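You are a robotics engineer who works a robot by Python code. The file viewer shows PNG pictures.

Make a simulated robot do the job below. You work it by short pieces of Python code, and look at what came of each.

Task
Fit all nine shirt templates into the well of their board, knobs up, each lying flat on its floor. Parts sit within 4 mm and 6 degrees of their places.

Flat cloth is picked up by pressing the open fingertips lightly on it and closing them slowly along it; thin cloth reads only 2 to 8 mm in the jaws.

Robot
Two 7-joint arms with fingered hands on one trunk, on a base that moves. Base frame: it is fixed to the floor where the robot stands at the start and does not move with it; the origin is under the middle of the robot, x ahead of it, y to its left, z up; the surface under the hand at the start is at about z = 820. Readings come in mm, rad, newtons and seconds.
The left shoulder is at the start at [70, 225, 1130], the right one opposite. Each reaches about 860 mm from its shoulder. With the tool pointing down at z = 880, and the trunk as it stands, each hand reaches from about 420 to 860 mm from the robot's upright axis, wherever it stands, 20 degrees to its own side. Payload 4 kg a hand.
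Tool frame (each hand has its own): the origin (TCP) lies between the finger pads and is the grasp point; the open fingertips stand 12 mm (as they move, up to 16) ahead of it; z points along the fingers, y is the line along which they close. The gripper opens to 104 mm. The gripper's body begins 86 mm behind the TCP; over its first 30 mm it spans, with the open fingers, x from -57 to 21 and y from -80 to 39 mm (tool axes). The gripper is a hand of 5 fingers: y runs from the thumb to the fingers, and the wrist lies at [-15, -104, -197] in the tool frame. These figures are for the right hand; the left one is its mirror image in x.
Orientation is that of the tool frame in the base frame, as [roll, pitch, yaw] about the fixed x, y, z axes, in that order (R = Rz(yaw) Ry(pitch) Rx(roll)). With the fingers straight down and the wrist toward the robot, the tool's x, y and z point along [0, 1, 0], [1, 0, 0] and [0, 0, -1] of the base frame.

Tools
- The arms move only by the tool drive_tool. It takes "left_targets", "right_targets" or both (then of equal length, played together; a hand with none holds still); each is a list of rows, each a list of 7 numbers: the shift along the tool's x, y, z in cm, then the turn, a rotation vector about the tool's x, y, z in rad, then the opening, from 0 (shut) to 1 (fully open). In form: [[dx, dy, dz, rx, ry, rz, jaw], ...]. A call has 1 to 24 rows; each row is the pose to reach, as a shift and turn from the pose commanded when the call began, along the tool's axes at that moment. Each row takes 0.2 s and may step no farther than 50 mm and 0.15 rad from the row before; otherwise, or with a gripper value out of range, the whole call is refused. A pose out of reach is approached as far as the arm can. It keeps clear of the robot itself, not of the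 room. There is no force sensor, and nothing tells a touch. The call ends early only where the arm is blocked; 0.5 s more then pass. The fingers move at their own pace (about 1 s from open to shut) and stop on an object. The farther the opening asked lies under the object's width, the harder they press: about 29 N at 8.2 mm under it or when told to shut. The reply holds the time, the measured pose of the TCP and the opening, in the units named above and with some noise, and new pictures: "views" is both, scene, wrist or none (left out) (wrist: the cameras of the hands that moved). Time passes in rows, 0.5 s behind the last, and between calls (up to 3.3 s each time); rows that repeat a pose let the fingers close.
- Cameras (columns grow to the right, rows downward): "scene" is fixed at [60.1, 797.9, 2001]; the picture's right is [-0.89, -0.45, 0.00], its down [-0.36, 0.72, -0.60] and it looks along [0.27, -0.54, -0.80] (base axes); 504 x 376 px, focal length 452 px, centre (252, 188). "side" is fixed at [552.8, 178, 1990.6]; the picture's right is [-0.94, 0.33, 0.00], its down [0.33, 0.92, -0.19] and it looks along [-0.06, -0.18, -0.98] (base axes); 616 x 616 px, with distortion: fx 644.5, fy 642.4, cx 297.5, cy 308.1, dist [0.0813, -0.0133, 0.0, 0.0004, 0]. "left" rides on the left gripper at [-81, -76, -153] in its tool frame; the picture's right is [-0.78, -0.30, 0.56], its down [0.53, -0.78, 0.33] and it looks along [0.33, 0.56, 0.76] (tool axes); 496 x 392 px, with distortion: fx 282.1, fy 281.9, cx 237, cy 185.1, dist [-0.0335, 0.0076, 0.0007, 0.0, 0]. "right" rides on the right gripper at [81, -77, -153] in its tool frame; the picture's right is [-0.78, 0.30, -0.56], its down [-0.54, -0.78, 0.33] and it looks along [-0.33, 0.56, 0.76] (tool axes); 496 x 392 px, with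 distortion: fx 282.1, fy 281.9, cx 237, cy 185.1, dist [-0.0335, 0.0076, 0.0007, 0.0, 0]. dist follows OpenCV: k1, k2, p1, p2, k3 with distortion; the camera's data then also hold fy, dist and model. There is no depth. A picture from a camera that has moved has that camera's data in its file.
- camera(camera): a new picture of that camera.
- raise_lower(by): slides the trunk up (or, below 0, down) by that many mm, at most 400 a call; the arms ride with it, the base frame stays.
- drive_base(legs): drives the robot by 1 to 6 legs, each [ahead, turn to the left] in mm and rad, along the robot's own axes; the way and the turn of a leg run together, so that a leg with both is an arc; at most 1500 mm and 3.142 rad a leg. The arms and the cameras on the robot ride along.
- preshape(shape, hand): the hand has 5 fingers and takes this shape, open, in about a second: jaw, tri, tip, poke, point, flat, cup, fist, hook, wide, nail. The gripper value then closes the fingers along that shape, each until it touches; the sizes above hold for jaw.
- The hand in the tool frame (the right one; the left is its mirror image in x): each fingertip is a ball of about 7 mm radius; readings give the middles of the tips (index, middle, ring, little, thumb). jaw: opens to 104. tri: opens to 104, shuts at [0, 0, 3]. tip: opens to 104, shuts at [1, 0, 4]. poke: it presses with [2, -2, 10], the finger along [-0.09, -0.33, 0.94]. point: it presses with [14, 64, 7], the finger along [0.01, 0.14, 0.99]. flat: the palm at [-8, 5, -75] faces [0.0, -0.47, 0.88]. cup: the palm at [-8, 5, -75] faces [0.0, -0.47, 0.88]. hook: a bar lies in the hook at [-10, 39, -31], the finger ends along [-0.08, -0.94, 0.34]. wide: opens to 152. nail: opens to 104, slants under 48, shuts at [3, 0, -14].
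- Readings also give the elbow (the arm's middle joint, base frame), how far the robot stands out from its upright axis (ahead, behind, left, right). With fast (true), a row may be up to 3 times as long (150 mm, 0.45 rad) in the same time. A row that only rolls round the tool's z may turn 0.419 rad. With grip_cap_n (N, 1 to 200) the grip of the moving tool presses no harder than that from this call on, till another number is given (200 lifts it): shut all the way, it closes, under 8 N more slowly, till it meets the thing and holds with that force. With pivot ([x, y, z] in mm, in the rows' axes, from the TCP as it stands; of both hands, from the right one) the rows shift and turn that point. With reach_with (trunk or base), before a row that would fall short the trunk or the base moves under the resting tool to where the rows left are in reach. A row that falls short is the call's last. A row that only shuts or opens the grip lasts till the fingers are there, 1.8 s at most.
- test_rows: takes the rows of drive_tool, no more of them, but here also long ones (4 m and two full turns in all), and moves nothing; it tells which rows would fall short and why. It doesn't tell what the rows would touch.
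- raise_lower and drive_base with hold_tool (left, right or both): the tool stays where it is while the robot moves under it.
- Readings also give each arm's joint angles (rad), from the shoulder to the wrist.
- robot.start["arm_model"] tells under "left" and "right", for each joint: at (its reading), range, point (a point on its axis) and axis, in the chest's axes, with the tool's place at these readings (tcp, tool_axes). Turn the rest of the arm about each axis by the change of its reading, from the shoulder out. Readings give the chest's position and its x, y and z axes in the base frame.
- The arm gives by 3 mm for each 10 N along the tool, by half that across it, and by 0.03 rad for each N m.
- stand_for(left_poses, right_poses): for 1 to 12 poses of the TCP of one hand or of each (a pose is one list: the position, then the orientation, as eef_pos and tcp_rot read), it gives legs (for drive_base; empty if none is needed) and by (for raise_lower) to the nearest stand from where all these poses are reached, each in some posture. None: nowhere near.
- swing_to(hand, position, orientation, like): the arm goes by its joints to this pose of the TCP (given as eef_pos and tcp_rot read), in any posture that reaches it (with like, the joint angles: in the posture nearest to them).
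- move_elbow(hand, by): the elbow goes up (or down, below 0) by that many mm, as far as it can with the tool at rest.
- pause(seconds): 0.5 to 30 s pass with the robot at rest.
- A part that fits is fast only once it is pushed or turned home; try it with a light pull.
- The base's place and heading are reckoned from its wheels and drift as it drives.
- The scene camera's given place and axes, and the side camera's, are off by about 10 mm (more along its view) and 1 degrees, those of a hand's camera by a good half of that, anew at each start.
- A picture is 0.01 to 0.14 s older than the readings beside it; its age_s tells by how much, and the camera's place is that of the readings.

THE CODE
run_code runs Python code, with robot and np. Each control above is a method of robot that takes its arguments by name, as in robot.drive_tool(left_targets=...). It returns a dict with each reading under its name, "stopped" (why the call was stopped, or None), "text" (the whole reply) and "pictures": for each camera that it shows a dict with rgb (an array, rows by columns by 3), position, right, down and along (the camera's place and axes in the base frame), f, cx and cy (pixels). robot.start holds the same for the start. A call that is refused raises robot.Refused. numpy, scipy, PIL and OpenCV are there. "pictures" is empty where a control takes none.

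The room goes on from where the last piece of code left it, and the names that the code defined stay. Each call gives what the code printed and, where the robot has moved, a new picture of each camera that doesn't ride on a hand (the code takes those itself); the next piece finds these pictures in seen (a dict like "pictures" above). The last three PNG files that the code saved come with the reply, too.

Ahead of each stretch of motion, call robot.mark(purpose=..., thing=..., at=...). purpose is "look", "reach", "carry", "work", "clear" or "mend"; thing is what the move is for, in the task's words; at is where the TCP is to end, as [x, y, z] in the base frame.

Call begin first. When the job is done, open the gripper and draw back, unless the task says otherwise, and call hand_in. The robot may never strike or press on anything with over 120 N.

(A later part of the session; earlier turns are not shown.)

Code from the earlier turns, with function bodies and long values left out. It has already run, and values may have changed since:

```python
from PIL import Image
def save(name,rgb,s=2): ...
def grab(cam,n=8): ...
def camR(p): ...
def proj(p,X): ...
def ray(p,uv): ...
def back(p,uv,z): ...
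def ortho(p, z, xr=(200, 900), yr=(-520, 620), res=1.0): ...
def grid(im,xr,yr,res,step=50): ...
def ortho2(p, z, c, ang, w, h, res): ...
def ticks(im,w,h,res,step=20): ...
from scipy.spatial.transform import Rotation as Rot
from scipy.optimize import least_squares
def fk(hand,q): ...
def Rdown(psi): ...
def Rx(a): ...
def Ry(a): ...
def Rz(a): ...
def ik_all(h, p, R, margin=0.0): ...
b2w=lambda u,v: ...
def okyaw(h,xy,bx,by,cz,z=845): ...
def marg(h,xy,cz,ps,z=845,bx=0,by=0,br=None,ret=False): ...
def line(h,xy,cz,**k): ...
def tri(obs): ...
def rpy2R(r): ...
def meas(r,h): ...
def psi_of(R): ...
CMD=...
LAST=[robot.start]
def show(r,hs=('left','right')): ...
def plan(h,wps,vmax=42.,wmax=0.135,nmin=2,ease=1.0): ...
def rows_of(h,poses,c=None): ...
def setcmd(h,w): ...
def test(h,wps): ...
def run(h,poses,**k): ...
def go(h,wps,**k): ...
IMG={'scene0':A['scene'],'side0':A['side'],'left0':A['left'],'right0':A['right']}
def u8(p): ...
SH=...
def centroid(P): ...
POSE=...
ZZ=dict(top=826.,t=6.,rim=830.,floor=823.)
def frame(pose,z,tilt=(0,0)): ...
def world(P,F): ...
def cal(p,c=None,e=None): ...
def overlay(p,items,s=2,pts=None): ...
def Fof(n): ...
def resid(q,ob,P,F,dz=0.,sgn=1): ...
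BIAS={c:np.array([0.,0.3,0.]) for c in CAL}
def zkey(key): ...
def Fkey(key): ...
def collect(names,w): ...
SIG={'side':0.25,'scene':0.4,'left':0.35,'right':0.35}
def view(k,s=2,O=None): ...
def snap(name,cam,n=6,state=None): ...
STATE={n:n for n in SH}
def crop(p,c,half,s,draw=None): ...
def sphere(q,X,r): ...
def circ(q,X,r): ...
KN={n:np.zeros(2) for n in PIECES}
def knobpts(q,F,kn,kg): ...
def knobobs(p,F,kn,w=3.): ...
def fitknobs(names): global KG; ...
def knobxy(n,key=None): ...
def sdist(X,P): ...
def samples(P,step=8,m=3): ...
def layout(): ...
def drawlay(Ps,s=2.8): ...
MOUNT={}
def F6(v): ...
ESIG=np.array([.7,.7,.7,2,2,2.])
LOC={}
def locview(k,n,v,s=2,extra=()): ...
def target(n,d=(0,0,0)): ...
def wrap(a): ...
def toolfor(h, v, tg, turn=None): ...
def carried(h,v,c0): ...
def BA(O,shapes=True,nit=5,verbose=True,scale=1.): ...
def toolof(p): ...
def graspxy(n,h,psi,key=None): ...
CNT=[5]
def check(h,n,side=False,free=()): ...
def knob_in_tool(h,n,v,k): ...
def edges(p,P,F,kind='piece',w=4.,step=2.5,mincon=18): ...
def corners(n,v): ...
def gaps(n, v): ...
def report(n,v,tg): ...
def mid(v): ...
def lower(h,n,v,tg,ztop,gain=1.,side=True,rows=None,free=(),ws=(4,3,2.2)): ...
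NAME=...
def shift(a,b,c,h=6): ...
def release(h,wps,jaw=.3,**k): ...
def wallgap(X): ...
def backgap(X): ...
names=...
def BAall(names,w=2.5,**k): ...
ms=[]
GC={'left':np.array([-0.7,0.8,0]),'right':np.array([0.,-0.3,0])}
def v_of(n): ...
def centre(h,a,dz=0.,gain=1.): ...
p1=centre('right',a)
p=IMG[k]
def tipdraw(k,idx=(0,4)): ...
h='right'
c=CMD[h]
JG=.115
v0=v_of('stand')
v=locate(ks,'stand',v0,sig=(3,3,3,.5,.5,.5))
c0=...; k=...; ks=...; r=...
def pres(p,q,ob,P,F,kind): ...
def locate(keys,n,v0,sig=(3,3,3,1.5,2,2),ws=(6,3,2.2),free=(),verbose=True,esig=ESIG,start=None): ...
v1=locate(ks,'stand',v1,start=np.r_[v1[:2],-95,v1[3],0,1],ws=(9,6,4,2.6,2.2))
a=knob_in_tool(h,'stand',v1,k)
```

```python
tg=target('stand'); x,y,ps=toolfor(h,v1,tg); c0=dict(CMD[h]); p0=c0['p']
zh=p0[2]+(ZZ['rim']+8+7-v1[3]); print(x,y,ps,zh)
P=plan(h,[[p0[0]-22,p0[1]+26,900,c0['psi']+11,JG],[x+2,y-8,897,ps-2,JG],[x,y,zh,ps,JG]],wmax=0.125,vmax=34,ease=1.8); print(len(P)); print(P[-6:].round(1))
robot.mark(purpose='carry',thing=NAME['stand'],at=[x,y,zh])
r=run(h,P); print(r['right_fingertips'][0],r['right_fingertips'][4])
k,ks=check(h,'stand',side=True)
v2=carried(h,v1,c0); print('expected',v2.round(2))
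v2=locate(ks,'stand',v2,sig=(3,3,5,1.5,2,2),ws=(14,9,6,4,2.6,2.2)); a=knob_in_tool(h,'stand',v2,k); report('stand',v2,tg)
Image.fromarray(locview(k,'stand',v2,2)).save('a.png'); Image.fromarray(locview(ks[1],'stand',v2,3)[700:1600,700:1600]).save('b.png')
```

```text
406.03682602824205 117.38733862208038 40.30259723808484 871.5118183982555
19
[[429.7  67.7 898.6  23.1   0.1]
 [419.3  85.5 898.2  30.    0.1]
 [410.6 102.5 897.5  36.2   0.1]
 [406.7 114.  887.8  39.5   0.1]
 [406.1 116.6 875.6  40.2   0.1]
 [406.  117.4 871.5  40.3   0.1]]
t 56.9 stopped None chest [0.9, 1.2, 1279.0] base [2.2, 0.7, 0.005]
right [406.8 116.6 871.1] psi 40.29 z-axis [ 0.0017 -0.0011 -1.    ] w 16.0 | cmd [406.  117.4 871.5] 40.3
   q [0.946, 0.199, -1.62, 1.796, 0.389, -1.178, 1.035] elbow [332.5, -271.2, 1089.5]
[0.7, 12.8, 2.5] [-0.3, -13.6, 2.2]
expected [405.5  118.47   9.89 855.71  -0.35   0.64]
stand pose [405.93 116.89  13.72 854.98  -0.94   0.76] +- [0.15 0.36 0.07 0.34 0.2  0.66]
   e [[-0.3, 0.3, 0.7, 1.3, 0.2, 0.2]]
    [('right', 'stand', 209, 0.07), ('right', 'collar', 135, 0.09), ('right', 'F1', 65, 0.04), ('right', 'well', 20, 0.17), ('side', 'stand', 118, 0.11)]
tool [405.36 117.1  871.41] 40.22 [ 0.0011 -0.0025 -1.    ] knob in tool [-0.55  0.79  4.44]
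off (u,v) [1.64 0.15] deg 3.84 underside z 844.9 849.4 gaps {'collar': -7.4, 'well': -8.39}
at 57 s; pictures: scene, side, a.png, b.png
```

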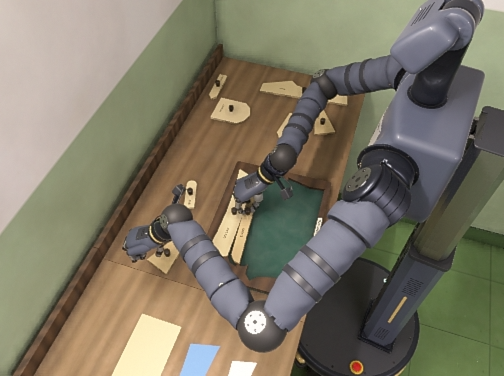

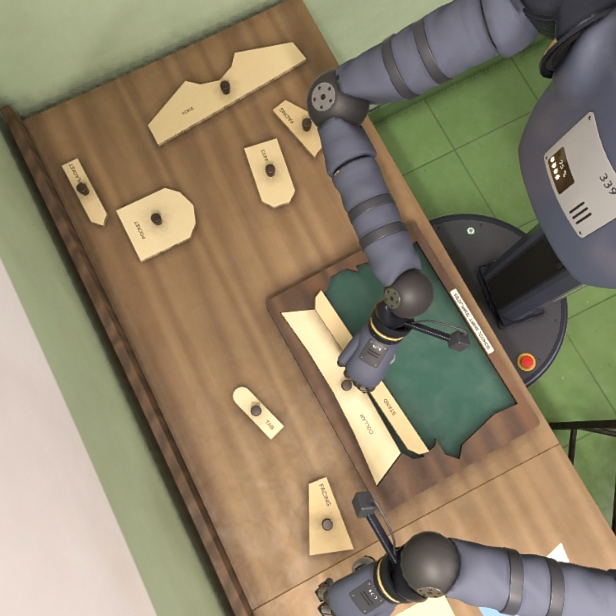

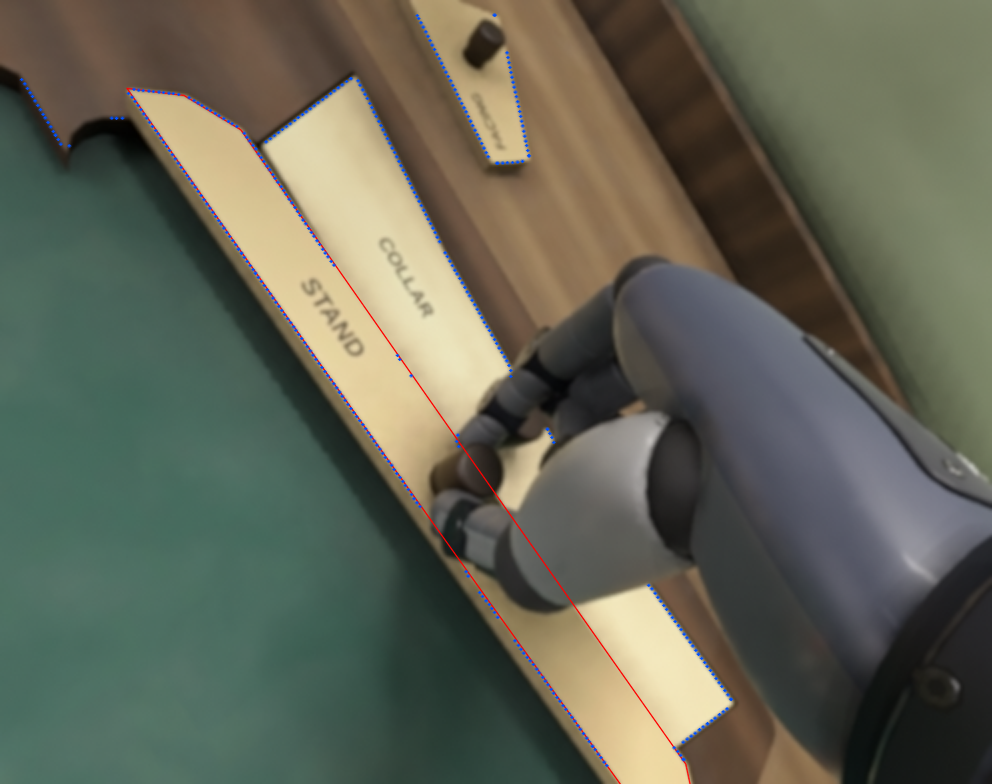

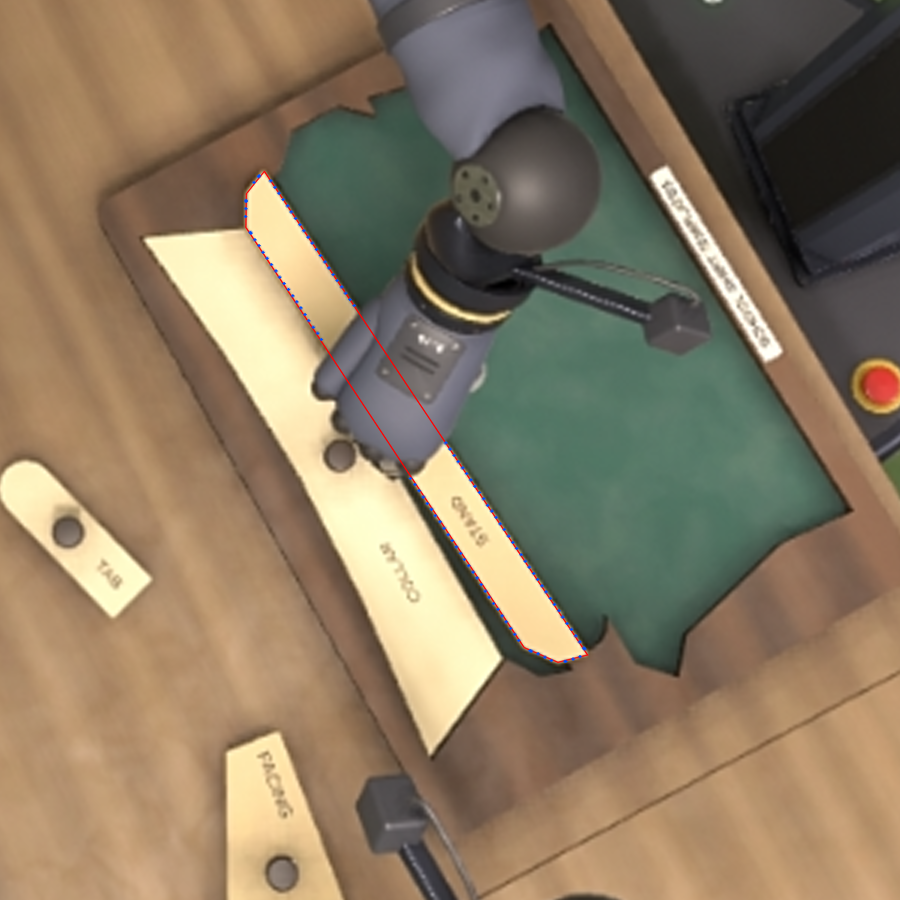

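```python
c=CMD[h]; c0=dict(c); vm=v2.copy(); vm[2]-=1.5
x,y,ps=toolfor(h,mid(vm),tg); JG=.07
robot.mark(purpose='carry',thing=NAME['stand'],at=[x,y,c['p'][2]])
P=np.array([[c['p'][0]+(x-c['p'][0])*s,c['p'][1]+(y-c['p'][1])*s,c['p'][2],c['psi']+(ps-c['psi'])*s,JG] for s in(.4,.8,1)])
r=run(h,P,grip_cap_n=6)
def sample(h,n,v,ws=(9,5,3,2.2),side=True):
    k,ks=check(h,n,side=side); r=LAST[0]
    w=locate(ks[:1],n,v,sig=(3,3,5,1.5,2,2),ws=ws,verbose=False); T,R=toolof(IMG[k])
    s=locate(ks[1:],n,w,sig=(3,3,5,.3,.3,.3),ws=(4,2.2),verbose=False) if side else w
    print(r['time_s'],w.round(2),'rel',round(w[2]-psi_of(R),2),'side hdg',s[2].round(2),'dt',round(IMG[ks[-1]]['age_s']-IMG[k]['age_s'],3),r[h+'_fingertips'][0],r[h+'_fingertips'][4],r[h+'_gripper_width']); LOC['k']=k; LOC['ks']=ks
    return w
v3=sample(h,'stand',carried(h,v2,c0))
for i in range(2):
    LAST[0]=robot.pause(seconds=0.5); v3=sample(h,'stand',v3)
```

```text
t 57.9 stopped None chest [1.0, 1.2, 1279.0] base [2.2, 0.7, 0.005]
right [405.2 119.5 870.3] psi 38.00 z-axis [ 0.0006 -0.0033 -1.    ] w 17.1 | cmd [405.7 119.  871.5] 37.96
   q [0.934, 0.188, -1.613, 1.792, 0.37, -1.21, 1.066] elbow [335.4, -266.1, 1085.5]
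57.9 [405.31 118.76  12.1  854.77  -0.66   0.18] rel -25.78 side hdg 12.22 dt 0.08 [0.7, 12.8, 2.5] [0.3, -15.9, 3.1] 17.1
58.4 [405.22 119.29  11.72 854.79  -0.53   0.34] rel -26.2 side hdg 12.16 dt 0.047 [0.7, 12.8, 2.5] [-0.1, -15.6, 1.4] 19.1
58.9 [405.25 119.36  11.59 854.85  -0.45   0.49] rel -26.34 side hdg 11.89 dt 0.08 [0.7, 12.8, 2.5] [-0.1, -15.6, 1.4] 18.9
at 59 s; pictures: scene, side
```

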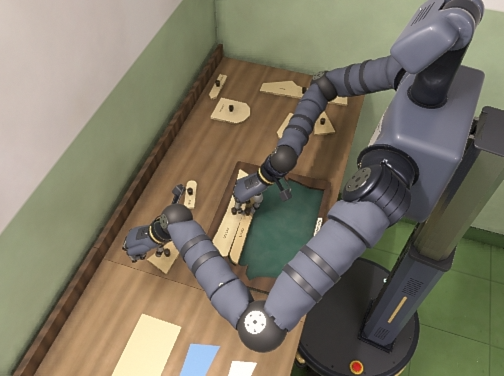

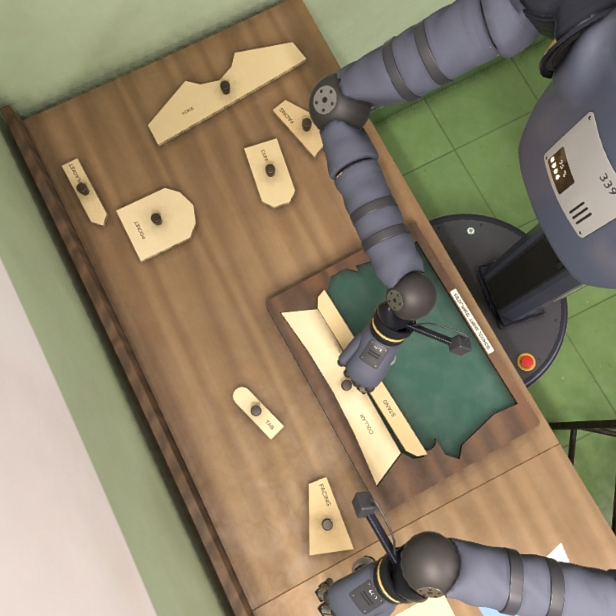

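```python
tg=target('stand',(0,-0.55,-0.22))
vv=locate(LOC['ks'],'stand',v3,ws=(3,2.2)); report('stand',vv,tg); vm=vv.copy(); vm[2]=11.8
v4=lower(h,'stand',vm,tg,851.2,rows=4,ws=(6,3,2.2))
```

```text
stand pose [405.44 118.08  11.85 855.05  -0.02   0.69] +- [0.14 0.36 0.07 0.33 0.21 0.73]
   e [[-0.3, 1.2, 0.3, 2.1, -0.5, -0.1]]
    [('right', 'stand', 197, 0.05), ('right', 'collar', 137, 0.08), ('right', 'F1', 63, 0.08), ('right', 'well', 20, 0.15), ('side', 'stand', 118, 0.09)]
off (u,v) [0.38 0.42] deg 2.18 underside z 846.6 847.6 gaps {'collar': -2.81, 'well': -4.28}
t 60.1 stopped None chest [1.0, 1.2, 1279.0] base [2.2, 0.7, 0.005]
right [405.  119.9 866.8] psi 35.88 z-axis [-0.0007 -0.0017 -1.    ] w 18.9 | cmd [405.3 119.3 867.7] 35.83
   q [0.916, 0.178, -1.611, 1.785, 0.342, -1.234, 1.1] elbow [329.6, -265.4, 1081.3]
stand pose [404.52 118.57   9.56 850.02  -0.04   0.19] +- [0.13 0.39 0.06 0.33 0.2  0.78]
   e [[-1.2, 0.2, 0.6, 0.5, 2.1, 0.3]]
    [('right', 'stand', 189, 0.05), ('right', 'collar', 137, 0.09), ('right', 'F1', 61, 0.05), ('right', 'well', 15, 0.28), ('side', 'stand', 119, 0.06)]
tool [404.4  118.49 867.  ] 35.81 [-0.0007 -0.0029 -1.    ] knob in tool [-0.08  0.43  4.97]
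off (u,v) [-0.26 -0.4 ] deg -0.1 underside z 842.0 842.1 gaps {'collar': 3.08, 'well': 1.24}
at 60 s; pictures: scene, side
```

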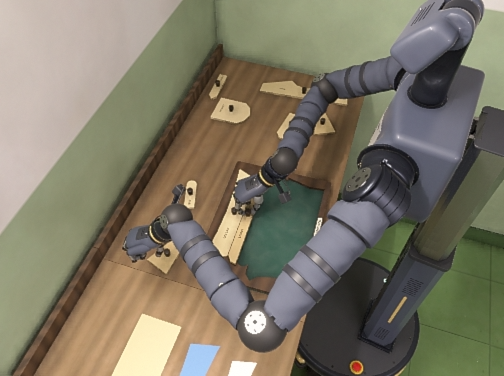

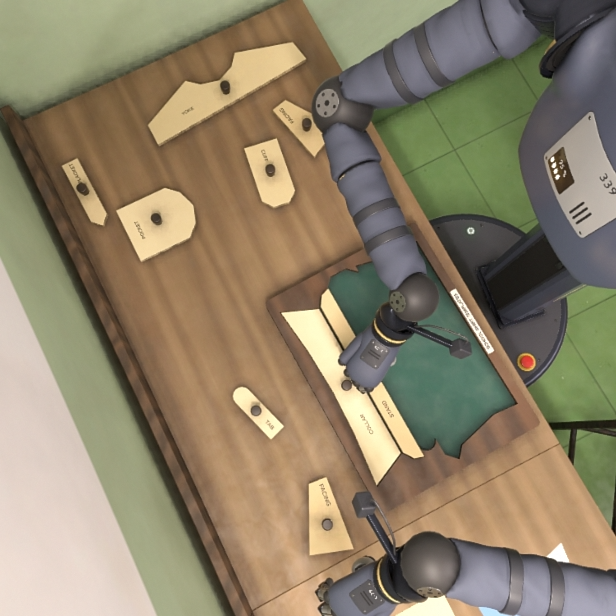

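```python
tg=target('stand',(0,-0.3,-0.25))
v5=lower(h,'stand',v4,tg,ZZ['in']-0.3,rows=3,ws=(6,3,2.2))
Image.fromarray(locview(LOC['k'],'stand',v5,2)).save('a.png'); report('stand',v5,target('stand'))
```

```text
t 61.0 stopped None chest [0.9, 1.3, 1279.0] base [2.2, 0.7, 0.005]
right [406.2 118.4 857.5] psi 35.88 z-axis [-0.0023 -0.0029 -1.    ] w 18.9 | cmd [406.  119.2 857.8] 35.9
   q [0.902, 0.176, -1.618, 1.761, 0.328, -1.211, 1.098] elbow [325.5, -262.9, 1074.7]
stand pose [405.14 118.62   9.57 840.98  -0.11   1.39] +- [0.14 0.33 0.07 0.31 0.17 0.5 ]
   e [[-0.6, 0.1, -0.4, 0.5, 0.3, 0.8]]
    [('right', 'stand', 293, 0.05), ('right', 'collar', 130, 0.08), ('right', 'F1', 59, 0.05), ('right', 'well', 14, 0.36), ('side', 'stand', 116, 0.17)]
tool [405.45 118.81 857.52] 35.82 [-0.0015 -0.003  -1.    ] knob in tool [-0.18  0.14  4.55]
off (u,v) [-0.21 -0.03] deg -0.07 underside z 832.3 833.7 gaps {'collar': 2.64, 'well': 0.89}
off (u,v) [-0.21 -0.33] deg -0.32 underside z 832.3 833.7 gaps {'collar': 2.64, 'well': 0.89}
at 61 s; pictures: scene, side, a.png
```

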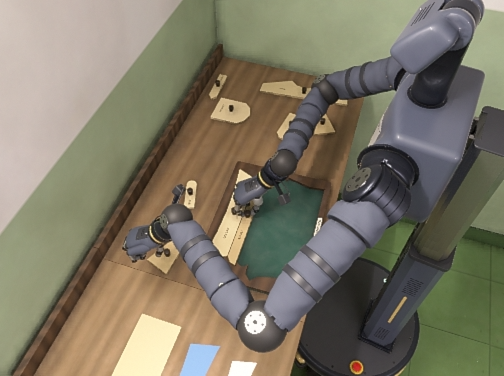

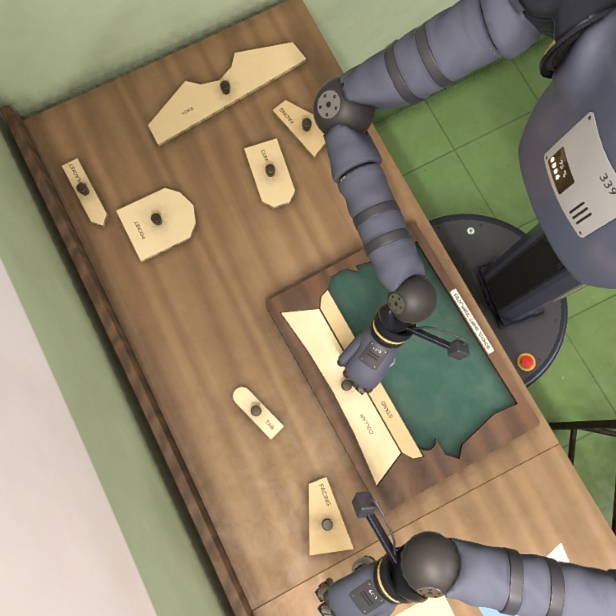

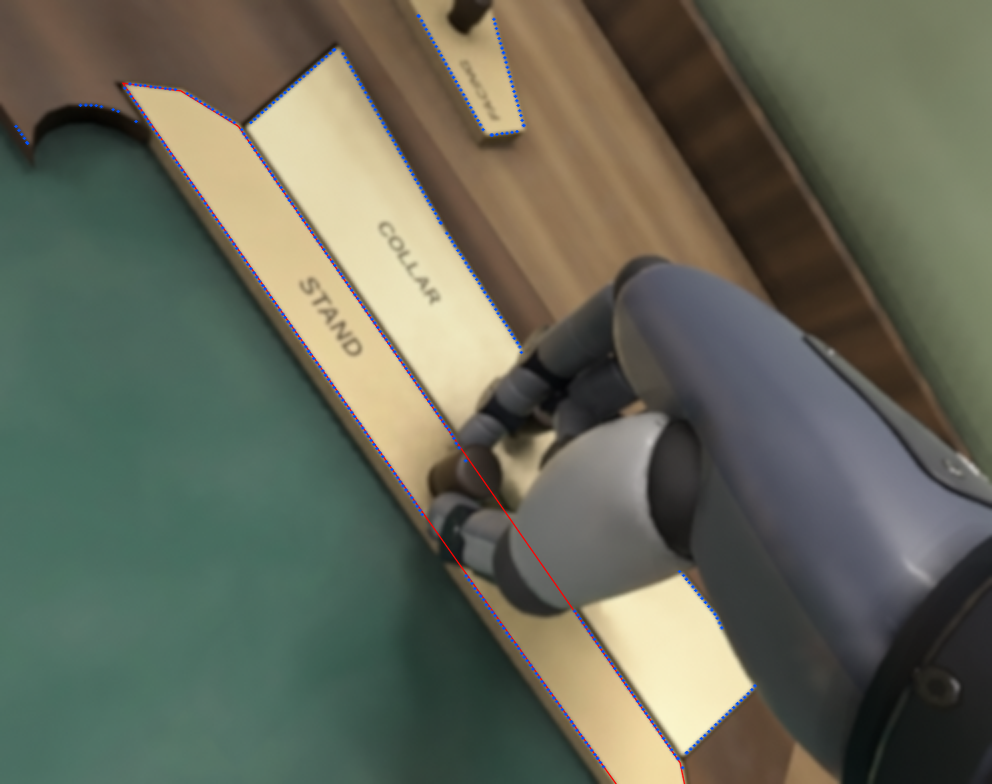

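```python
def snug(h,n,v,tg,dz=0.):
    c=CMD[h]; x,y,ps=toolfor(h,mid(v),tg); p1=np.array([x,y,c['p'][2]+dz])
    robot.mark(purpose='carry',thing=NAME[n],at=[float(a) for a in p1])
    return run(h,np.array([np.r_[p1,ps,c['jaw']]]))
def letgo(h,n,jaw=.28,up=34):
    c=CMD[h]; robot.mark(purpose='clear',thing=NAME[n],at=[c['p'][0],c['p'][1],c['p'][2]+up])
    return [c['p'][0],c['p'][1],c['p'][2]+up,c['psi'],jaw]
tg=target('stand',(0,0.9,-0.05)); r=snug(h,'stand',v5,tg,-0.4)
GC['right']=np.array([0.,-0.2,0])
g=graspxy('yoke','right',0); ZG=844.5; print(g)
c=CMD[h]; w0=[c['p'][0],c['p'][1],c['p'][2]+30,c['psi'],.28]
P=release(h,[w0,[c['p'][0]+4,c['p'][1]-50,915,c['psi']-3,.3],[g[0]-3,g[1]+30,900,2,.34],[g[0],g[1],872,0,.34],[g[0],g[1],ZG,0,.34]],jaw=.28,vmax=45,ease=1.3); print(len(P)); print(P[:4].round(1),P[-5:].round(1))
robot.mark(purpose='reach',thing=NAME['yoke'],at=[g[0],g[1],ZG])
r=run(h,P); print(r['stands out'])
POSE['stand@']=tg.copy(); STATE['stand']='stand@'
def survey(ns,show_=True):
    CNT[0]+=1; a=snap('side'+str(CNT[0]),'side'); b=snap('scene'+str(CNT[0]),'scene'); ks=['side'+str(CNT[0]),'scene'+str(CNT[0])]
    for n in ns:
        key=STATE[n]; vv=locate(ks,n,np.r_[POSE[key],ZZ['in'],0,0],sig=(2,2,1,1,.5,.5),ws=(3,2.2),verbose=False); print(n,vv.round(2),[len(o[4]) for o in LOC['OB']],end=' '); report(n,vv,target(n))
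        vv=locate(ks,n,np.r_[vv[:3],ZZ['in'],0,0],sig=(2,2,1,.1,.05,.05),ws=(2.2,),verbose=False); POSE[key]=vv[:3]
    if show_: Image.fromarray(ortho2(cal(a),ZZ['rim'],POSE['well'][:2],np.radians(POSE['well'][2]),460,360,0.4)).save('well.png')
survey(['collar','stand'])
k,ks=check(h,'yoke'); v=locate(ks,'yoke',v_of('yoke'),sig=(1,1,.3,.1,.1,.1)); a=knob_in_tool(h,'yoke',v,k)
Image.fromarray(locview(k,'yoke',v,2)).save('a.png')
```

```text
t 61.6 stopped None chest [1.0, 1.3, 1279.0] base [2.2, 0.7, 0.005]
right [408.4 119.7 857.4] psi 36.22 z-axis [-0.0003 -0.004  -1.    ] w 19.0 | cmd [407.3 119.2 857.4] 36.17
   q [0.906, 0.178, -1.616, 1.758, 0.335, -1.201, 1.087] elbow [327.5, -265.7, 1076.4]
[ 472.95000288 -496.73926722]
19
[[407.3 119.2 857.4  36.2   0.3]
 [407.3 119.2 869.   36.2   0.3]
 [408.  110.3 900.3  35.6   0.3]
 [411.4  68.7 915.   33.1   0.3]] [[ 465.2 -422.6  904.     4.7    0.3]
 [ 470.  -467.1  899.9    2.     0.3]
 [ 472.9 -496.1  875.9    0.     0.3]
 [ 473.  -496.7  852.4    0.     0.3]
 [ 473.  -496.7  844.5    0.     0.3]]
t 66.5 stopped None chest [-0.1, 0.0, 1281.0] base [2.2, 0.7, 0.005]
right [ 472.7 -495.3  843.9] psi -0.05 z-axis [ 0.0026  0.001  -1.    ] w 36.9 | cmd [ 473.  -496.7  844.5] 0.0
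   q [0.89, 1.408, -1.567, 1.593, 0.941, -0.309, 0.654] elbow [129.4, -549.2, 1231.0]
[613.0, 270.0, 592.0, 605.0]
collar [451.04 126.29   9.59 840.45  -0.02  -0.2 ] [174, 71] off (u,v) [0.15 1.15] deg -0.3 underside z 832.2 832.7 gaps {'stand': 1.4, 'well': -0.35}
stand [407.08 118.24   9.75 840.4   -0.05  -0.02] [89, 44] off (u,v) [0.5  1.51] deg -0.13 underside z 832.2 832.5 gaps {'collar': 0.95, 'well': 0.06}
yoke pose [ 474.34 -502.96  -76.76  828.6     0.01   -0.03] +- [0.32 0.21 0.13 0.1  0.09 0.09]
   e [[0.4, 0.3, 1.6, 1.4, -1.3, -0.6]]
    [('right', 'yoke', 227, 0.05), ('right', 'cuff', 43, 0.27), ('right', 'F2', 54, 0.04)]
tool [ 472.76 -496.45  844.18] -0.17 [ 0.001  -0.0002 -1.    ] knob in tool [-0.41 -0.14  3.58]
at 66 s; pictures: scene, side, well.png, a.png
```

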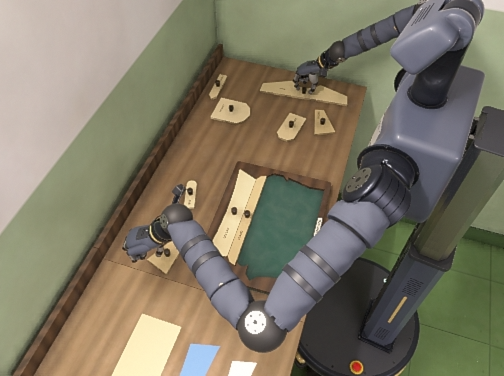

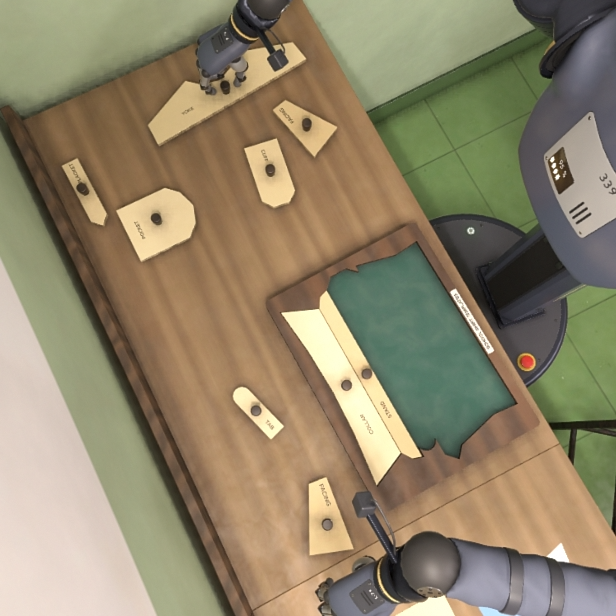

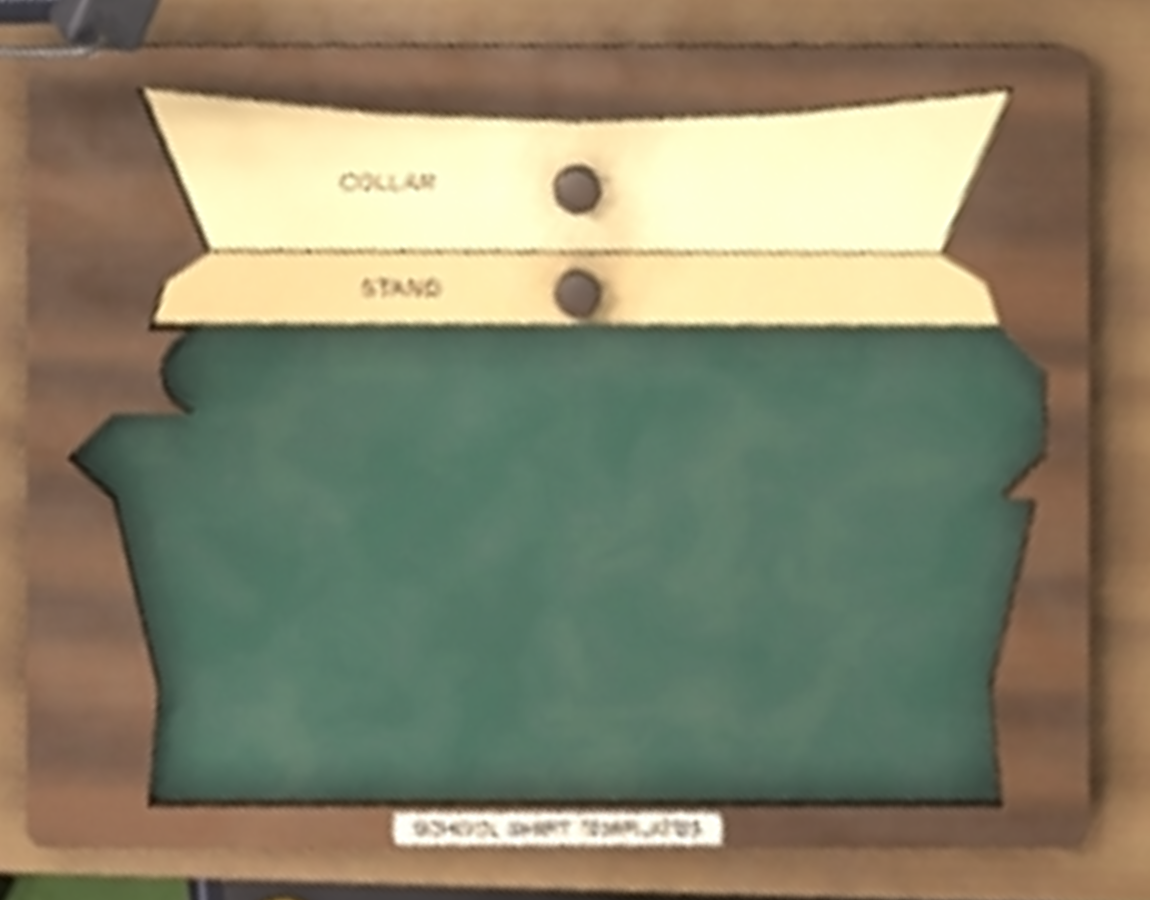

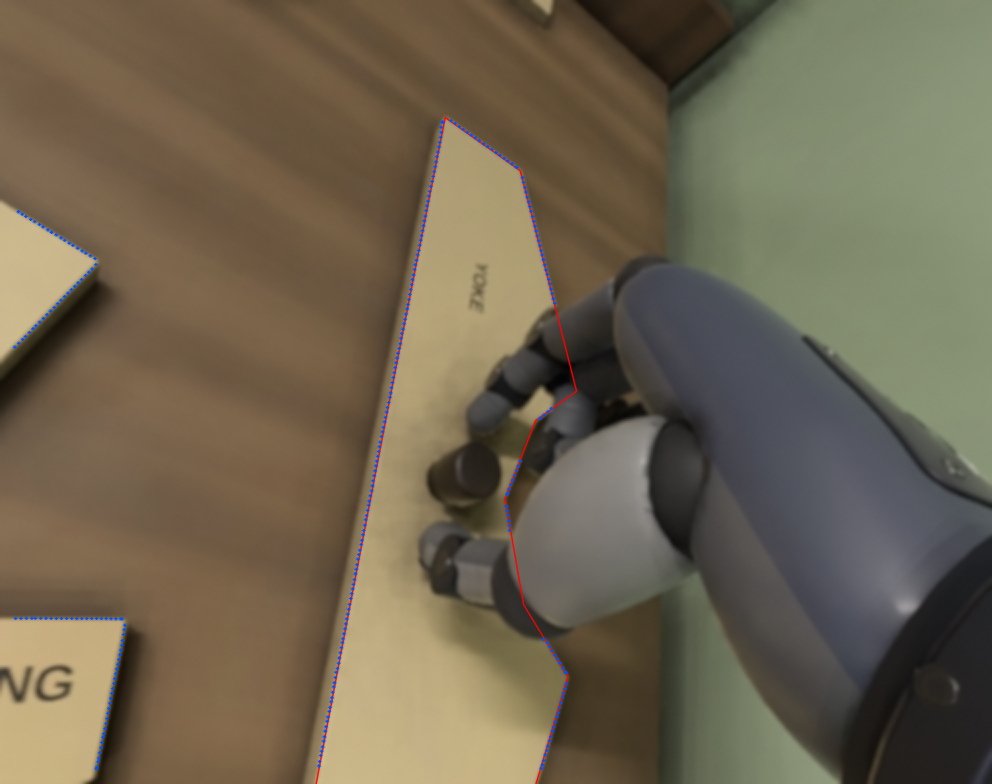

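```python
def pinch(h,n,a,cap,jaw=.07,corr=True):
    c=CMD[h]; p1=centre(h,a) if corr and np.linalg.norm(a[:2]-GC[h][:2])>0.7 else c['p']
    robot.mark(purpose='reach',thing=NAME[n],at=[float(x) for x in p1])
    rows=[np.r_[p1,c['psi'],.22],np.r_[p1,c['psi'],jaw]]
    r=run(h,np.array(rows),grip_cap_n=cap); print(r[h+'_fingertips'][0],r[h+'_fingertips'][4])
    v0=v_of(n); STATE[n]=None
    k,ks=check(h,n); v=locate(ks,n,v0,sig=(3,3,4,.5,.5,.5),ws=(7,4,2.6,2.2)); a=knob_in_tool(h,n,v,k); LOC['k']=k
    return v,a,r
v,a,r=pinch(h,'yoke',a,8); JG=.07
if abs(a[0])<2 and r['right_gripper_width']>12:
    c0=dict(CMD[h]); p0=c0['p']; robot.mark(purpose='carry',thing=NAME['yoke'],at=[p0[0],p0[1],p0[2]+35])
    r=go(h,[[p0[0],p0[1],p0[2]+35,c0['psi'],JG]],vmax=16); print(r['right_fingertips'][0],r['right_fingertips'][4])
    k,ks=check(h,'yoke',side=True); v1=carried(h,v,c0); print('expected',v1.round(2))
    v1=locate(ks,'yoke',v1,sig=(3,3,3,2,5,5),ws=(12,8,5,3,2.2)); a=knob_in_tool(h,'yoke',v1,k); print(corners('yoke',v1)[:,2].round(1))
    Image.fromarray(locview(k,'yoke',v1,2)).save('a.png')
```

```text
t 68.6 stopped None chest [-0.1, 0.1, 1281.0] base [2.2, 0.7, 0.005]
right [ 472.6 -495.2  844.3] psi -0.05 z-axis [ 0.0026  0.001  -1.    ] w 17.8 | cmd [ 473.  -496.7  844.5] 0.0
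   q [0.89, 1.41, -1.566, 1.595, 0.939, -0.311, 0.656] elbow [129.4, -549.2, 1231.0]
[1.1, 14.3, 2.9] [0.4, -14.4, 3.0]
yoke pose [ 474.58 -503.02  -76.7   828.79    0.01   -0.13] +- [0.33 0.28 0.18 0.41 0.27 0.24]
   e [[0.4, 0.3, 1.5, 0.9, -1.6, -0.5]]
    [('right', 'yoke', 230, 0.05), ('right', 'cuff', 43, 0.2), ('right', 'F2', 54, 0.06)]
tool [ 472.65 -496.34  844.71] -0.16 [ 0.0013 -0.001  -1.    ] knob in tool [-0.57  0.18  3.93]
t 69.8 stopped None chest [0.3, -0.2, 1281.0] base [2.2, 0.7, 0.005]
right [ 472.2 -496.9  879.8] psi -0.16 z-axis [ 0.0006  0.001  -1.    ] w 17.4 | cmd [ 473.  -496.7  879.5] 0.0
   q [0.944, 1.473, -1.539, 1.667, 1.049, -0.382, 0.553] elbow [110.9, -552.7, 1248.1]
[1.1, 14.3, 2.9] [0.4, -14.4, 3.0]
expected [ 474.58 -503.02  -76.7   863.79    0.01   -0.13]
yoke pose [ 475.1  -500.89  -77.79  862.96   -0.65   -1.1 ] +- [0.31 0.45 0.19 0.83 0.51 0.38]
   e [[0.0, 0.4, 0.1, 2.7, -0.4, 0.3]]
    [('right', 'yoke', 224, 0.05), ('right', 'pocket', 21, 0.04), ('right', 'cuff', 40, 0.16), ('right', 'F2', 55, 0.09), ('right', 'placket', 23, 0.05), ('side', 'yoke', 141, 0.27)]
tool [ 473.54 -497.73  879.69] -0.19 [ 0.0007 -0.0014 -1.    ] knob in tool [ 3.11 -0.29  4.83]
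[857.2 851.7 852.4 854.8 854.8 855.2 856.  856.7 857.8]
at 70 s; pictures: scene, side, a.png
```

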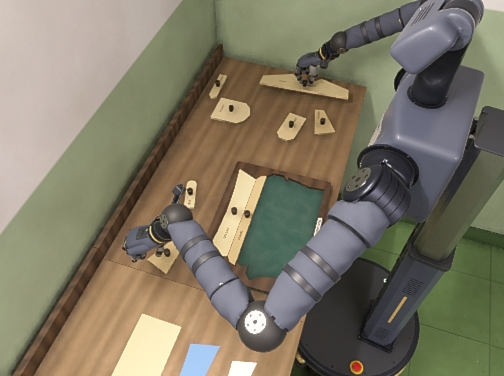

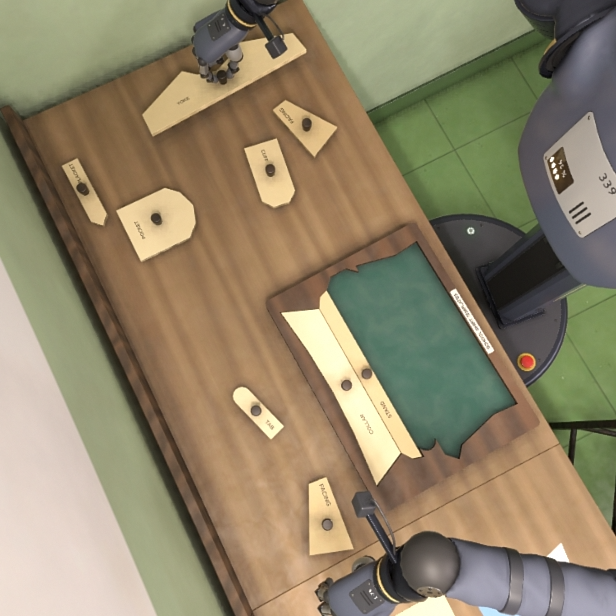

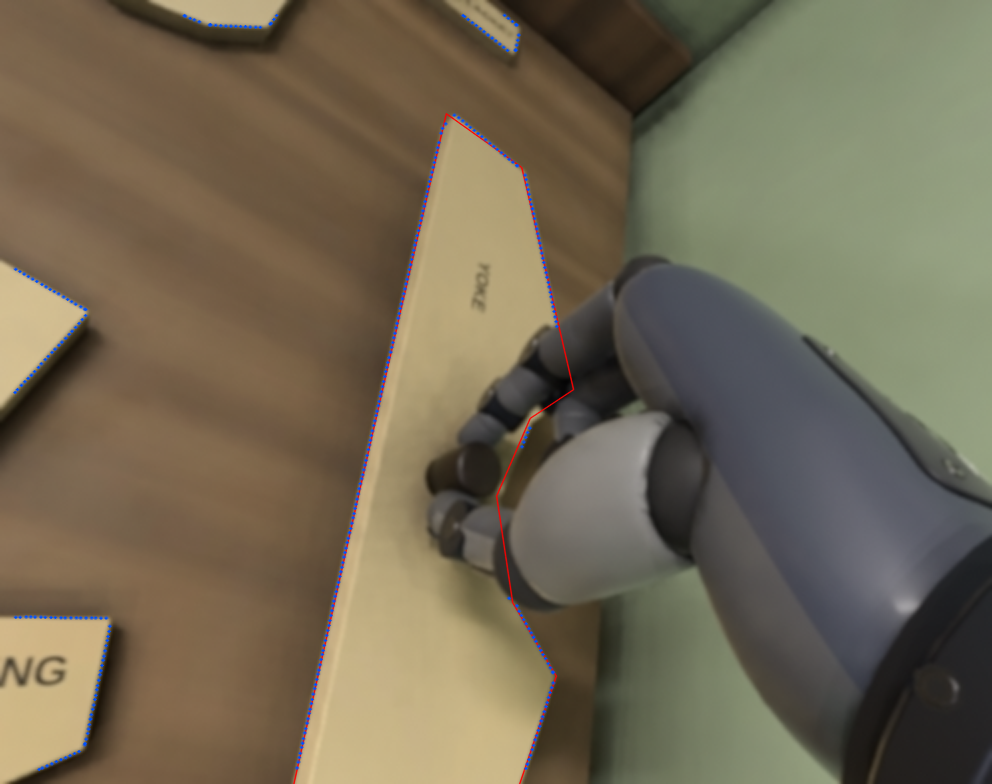

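```python
def pres(p,q,ob,P,F,kind):
    c=p['cam']; b=BIAS[c]; r=resid(q,ob,P,F,sgn=1 if kind=='piece' else -1); s=np.full(len(r),SIG[c])
    if kind=='piece':
        r=r-b[0]; bw=np.clip(ob[:,4]*8,0,None); fac=bw>0
        if fac.any():
            r2=resid(q,ob,P,F,dz=-8.)-b[0]; wide=bw>3.2
            near=np.where(np.abs(r2)<np.abs(r),r2,r); dead=np.where(r<0,r,np.where(r2>0,r2,0))+0.12*(r-0.3*bw)/np.maximum(1,bw)
            r=np.where(wide,near,np.where(fac,dead,r)); s=np.where(wide,s*2,s)
    elif kind=='rim': r=r-b[2]; s=s*1.3
    else: s=s*2
    return r/s
KIN={}
def locate(keys,n,v0,sig=(3,3,3,1.5,2,2),ws=(6,3,2.2),free=(),verbose=True,esig=ESIG,start=None):
    ps=[IMG[k] for k in keys]; hs=[p for p in ps if p['cam'] in('left','right')]; v0=np.array(v0,float); v=v0.copy() if start is None else np.array(start,float); sig=np.array(sig,float)
    fr0=np.array([POSE[k] for k in free],float).reshape(-1,3)
    for p in hs: p['e']=np.zeros(6)
    for w in ws:
        OB=[]
        for p in ps:
            ww=w if p['cam'] in('left','right') else min(w,5)
            if n: 
                ob=edges(p,SH[n],F6(v),'piece',w=ww)
                if w>3.5 and len(ob): ob=ob[ob[:,4]*8<3.2]
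                if len(ob): OB.append((p,n,None,'piece',ob))
            for m,key in p['state'].items():
                if key is None or m==n or(p['cam'] not in('left','right') and key not in free): continue
                kind='rim' if m=='well' else 'piece'; ob=edges(p,SH[m],Fkey(key),kind,w=min(ww,3.5))
                if n and len(ob):
                    q=cal(p); F=F6(v); U=proj(q,np.vstack([world(SH[n],F),world(SH[n],F)-8*F[1][:,2]])); m_=len(SH[n])
                    ob=ob[np.minimum(sdist(ob[:,:2],U[:m_]),sdist(ob[:,:2],U[m_:]) if v[3]>ZZ['in']+2 else 99)>(2+min(w,4))]
                if len(ob)>5: OB.append((p,m,key,kind,ob))
        def f(x,split=False):
            Q={id(p):cal(p,e=x[6+6*i:12+6*i]) for i,p in enumerate(hs)}; fr=x[6+6*len(hs):].reshape(-1,3); r=[]
            for p,m,key,kind,ob in OB:
                F=F6(x[:6]) if key is None else(frame(fr[free.index(key)],ZZ[zkey(key)]) if key in free else Fkey(key))
                r.append(pres(p,Q.get(id(p)) or cal(p),ob,SH[m],F,kind))
            if split: return r
            r=np.concatenate(r+[np.zeros(1)]); k=1.2*max(1,w/2.2)**1.5; r=np.sign(r)*k*np.sqrt(np.log1p((r/k)**2))/max(1,w/3)
            kk=[]
            if n in KIN and hs and hs[0]['cam']==KIN[n][0]:
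                p=hs[0]; t,M=MOUNT[p['cam']]; q=cal(p,c=np.zeros(6),e=x[6:12]); R=camR(q).T@M; T=q['position']-R@t; F=F6(x[:6])
                kk=3*(R.T@(F[0]+F[1]@np.r_[KN[n],12]-T)-KIN[n][1])/np.array([.5,.6,.7])
            return np.r_[r,3*(x[:6]-v0)/sig,3*(x[6:6+6*len(hs)].reshape(-1,6)/esig).ravel(),(fr-fr0).ravel(),kk]
        x=np.r_[v,np.ravel([p.get('e',np.zeros(6)) for p in hs]),np.ravel([POSE[k] for k in free])]
        s=least_squares(f,x,max_nfev=25); x=s.x; v=x[:6]
        for i,p in enumerate(hs): p['e']=x[6+6*i:12+6*i].copy()
        for i,k in enumerate(free): POSE[k]=x[6+6*len(hs):].reshape(-1,3)[i].copy()
    sd=3*np.sqrt(np.diag(np.linalg.inv(s.jac.T@s.jac)))
    if verbose:
        if n: print(n,'pose',v.round(2),'+-',sd[:6].round(2))
        print('   e',[p['e'].round(1).tolist() for p in hs])
        print('   ',[(o[0]['cam'],o[1],len(r),round(float(np.median(np.abs(r))*SIG[o[0]['cam']]),2)) for o,r in zip(OB,f(x,True))])
        for i,k in enumerate(free): print('   ',k,POSE[k].round(2),sd[6+6*len(hs):].reshape(-1,3)[i].round(2))
    LOC['OB']=OB; return v
KIN['yoke']=('right',np.array([-0.57,0.18,3.93]))
v1=locate(ks,'yoke',carried(h,v,c0),sig=(3,3,3,2,5,5),ws=(9,6,4,2.6,2.2)); a=knob_in_tool(h,'yoke',v1,k); print(corners('yoke',v1)[:,2].round(1))
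Image.fromarray(locview(k,'yoke',v1,2)).save('a.png')
tg=target('yoke'); x,y,ps=toolfor(h,v1,tg); print(x,y,ps)
test(h,[[455,-440,905,8,.07],[380,-200,905,45,.07],[x,y,900,ps,.07],[x,y,856,ps,.07]])
```

```text
yoke pose [ 475.47 -503.56  -77.7   863.15    3.87    0.12] +- [0.25 0.34 0.19 0.48 0.43 0.26]
   e [[0.1, 0.5, 0.2, 2.3, -0.0, 0.0]]
    [('right', 'yoke', 103, 0.05), ('right', 'pocket', 21, 0.04), ('right', 'cuff', 40, 0.13), ('right', 'F2', 54, 0.07), ('right', 'placket', 23, 0.02), ('side', 'yoke', 77, 0.04)]
tool [ 473.57 -497.75  879.57] -0.18 [ 0.0009 -0.0008 -1.    ] knob in tool [-0.5   0.3   4.03]
[859.5 855.3 852.4 850.9 852.7 853.9 853.5 852.3 856.4]
230.68695391785164 87.09793682674795 87.58489428687744
every row is in reach
right fingertips at the last pose, as now bent (base frame): [[230.0, 101.0, 853.0], [239.0, 85.0, 915.0], [255.0, 82.0, 922.0], [267.0, 80.0, 927.0], [230.0, 72.0, 853.0]]
at 70 s; pictures: scene, side, a.png
```

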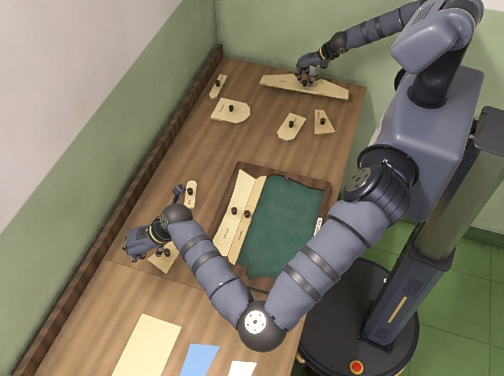

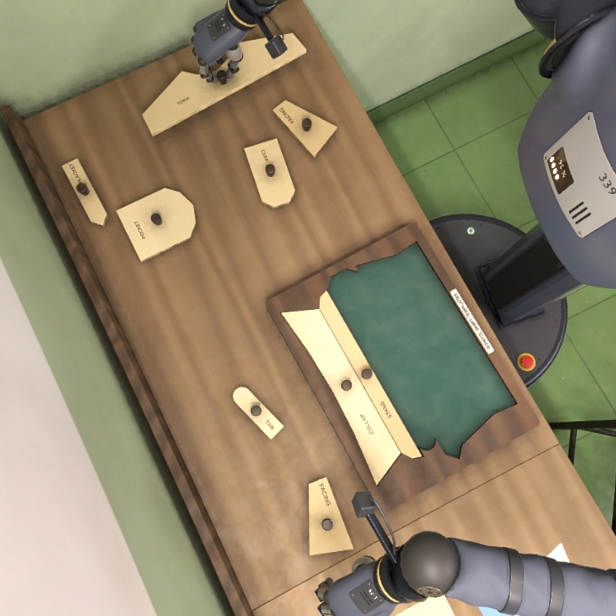

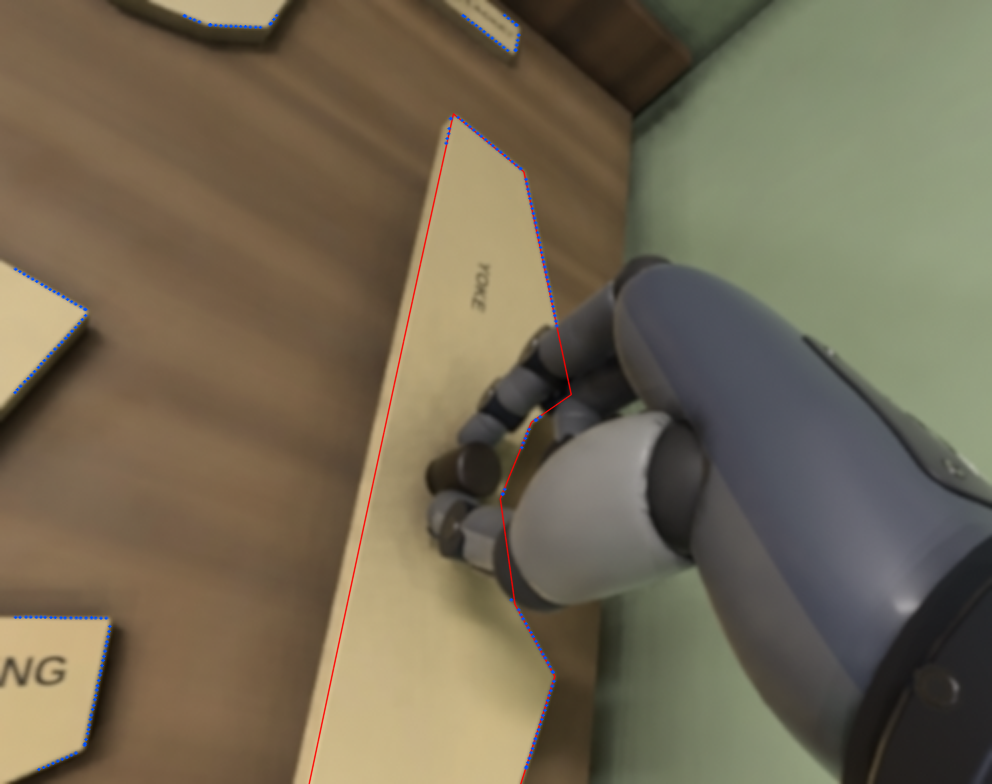

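```python
tg=target('yoke',(0,2.5,0)); x,y,ps=toolfor(h,v1,tg); c0=dict(CMD[h]); p0=c0['p']
P=plan(h,[[p0[0]-8,p0[1]+35,905,3,JG],[375,-200,912,44,JG],[x+5,y-22,906,ps-3,JG],[x,y,882,ps,JG]],wmax=0.12,vmax=38,ease=1.8); print(len(P))
robot.mark(purpose='carry',thing=NAME['yoke'],at=[x,y,882])
r=run(h,P); print(r['right_fingertips'][0],r['right_fingertips'][4])
k,ks=check(h,'yoke',side=True)
v2=carried(h,v1,c0); print('expected',v2.round(2))
v2=locate(ks,'yoke',v2,sig=(3,3,5,2,6,6),ws=(14,10,7,5,4,2.6,2.2)); a=knob_in_tool(h,'yoke',v2,k); report('yoke',v2,tg); print(corners('yoke',v2)[:,2].round(1))
Image.fromarray(locview(k,'yoke',v2,2)).save('a.png'); Image.fromarray(locview(ks[1],'yoke',v2,3)[550:1450,850:1750]).save('b.png')
```

```text
21
t 74.2 stopped None chest [0.2, 0.4, 1280.7] base [2.2, 0.7, 0.005]
right [233.7  88.  882.1] psi 87.79 z-axis [ 0.0011  0.0016 -1.    ] w 17.4 | cmd [233.1  87.5 882. ] 87.58
   q [0.902, 0.349, -1.745, 2.164, 0.593, -1.002, 0.391] elbow [315.3, -319.6, 1080.9]
[1.1, 14.3, 2.9] [0.4, -14.4, 3.0]
expected [240.07  89.75   9.89 865.65   0.04   3.88]
yoke pose [237.5   88.1   10.73 864.95  -0.59   5.95] +- [0.17 0.34 0.09 0.34 0.17 0.33]
   e [[-1.2, 0.7, -0.0, 1.6, 0.8, -2.8]]
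    [('right', 'yoke', 172, 0.12), ('right', 'collar', 29, 0.44), ('right', 'stand', 43, 0.03), ('right', 'well', 44, 0.23), ('side', 'yoke', 142, 0.04)]
tool [231.81  86.3  881.87] 87.53 [ 0.0011  0.0001 -1.    ] knob in tool [-0.77  0.51  4.33]
off (u,v) [ 1.19 -2.82] deg 0.84 underside z 851.0 862.0 gaps {'well': -1.69}
[862.  858.9 854.3 851.  853.5 855.  854.1 852.  857.3]
at 74 s; pictures: scene, side, a.png, b.png
```

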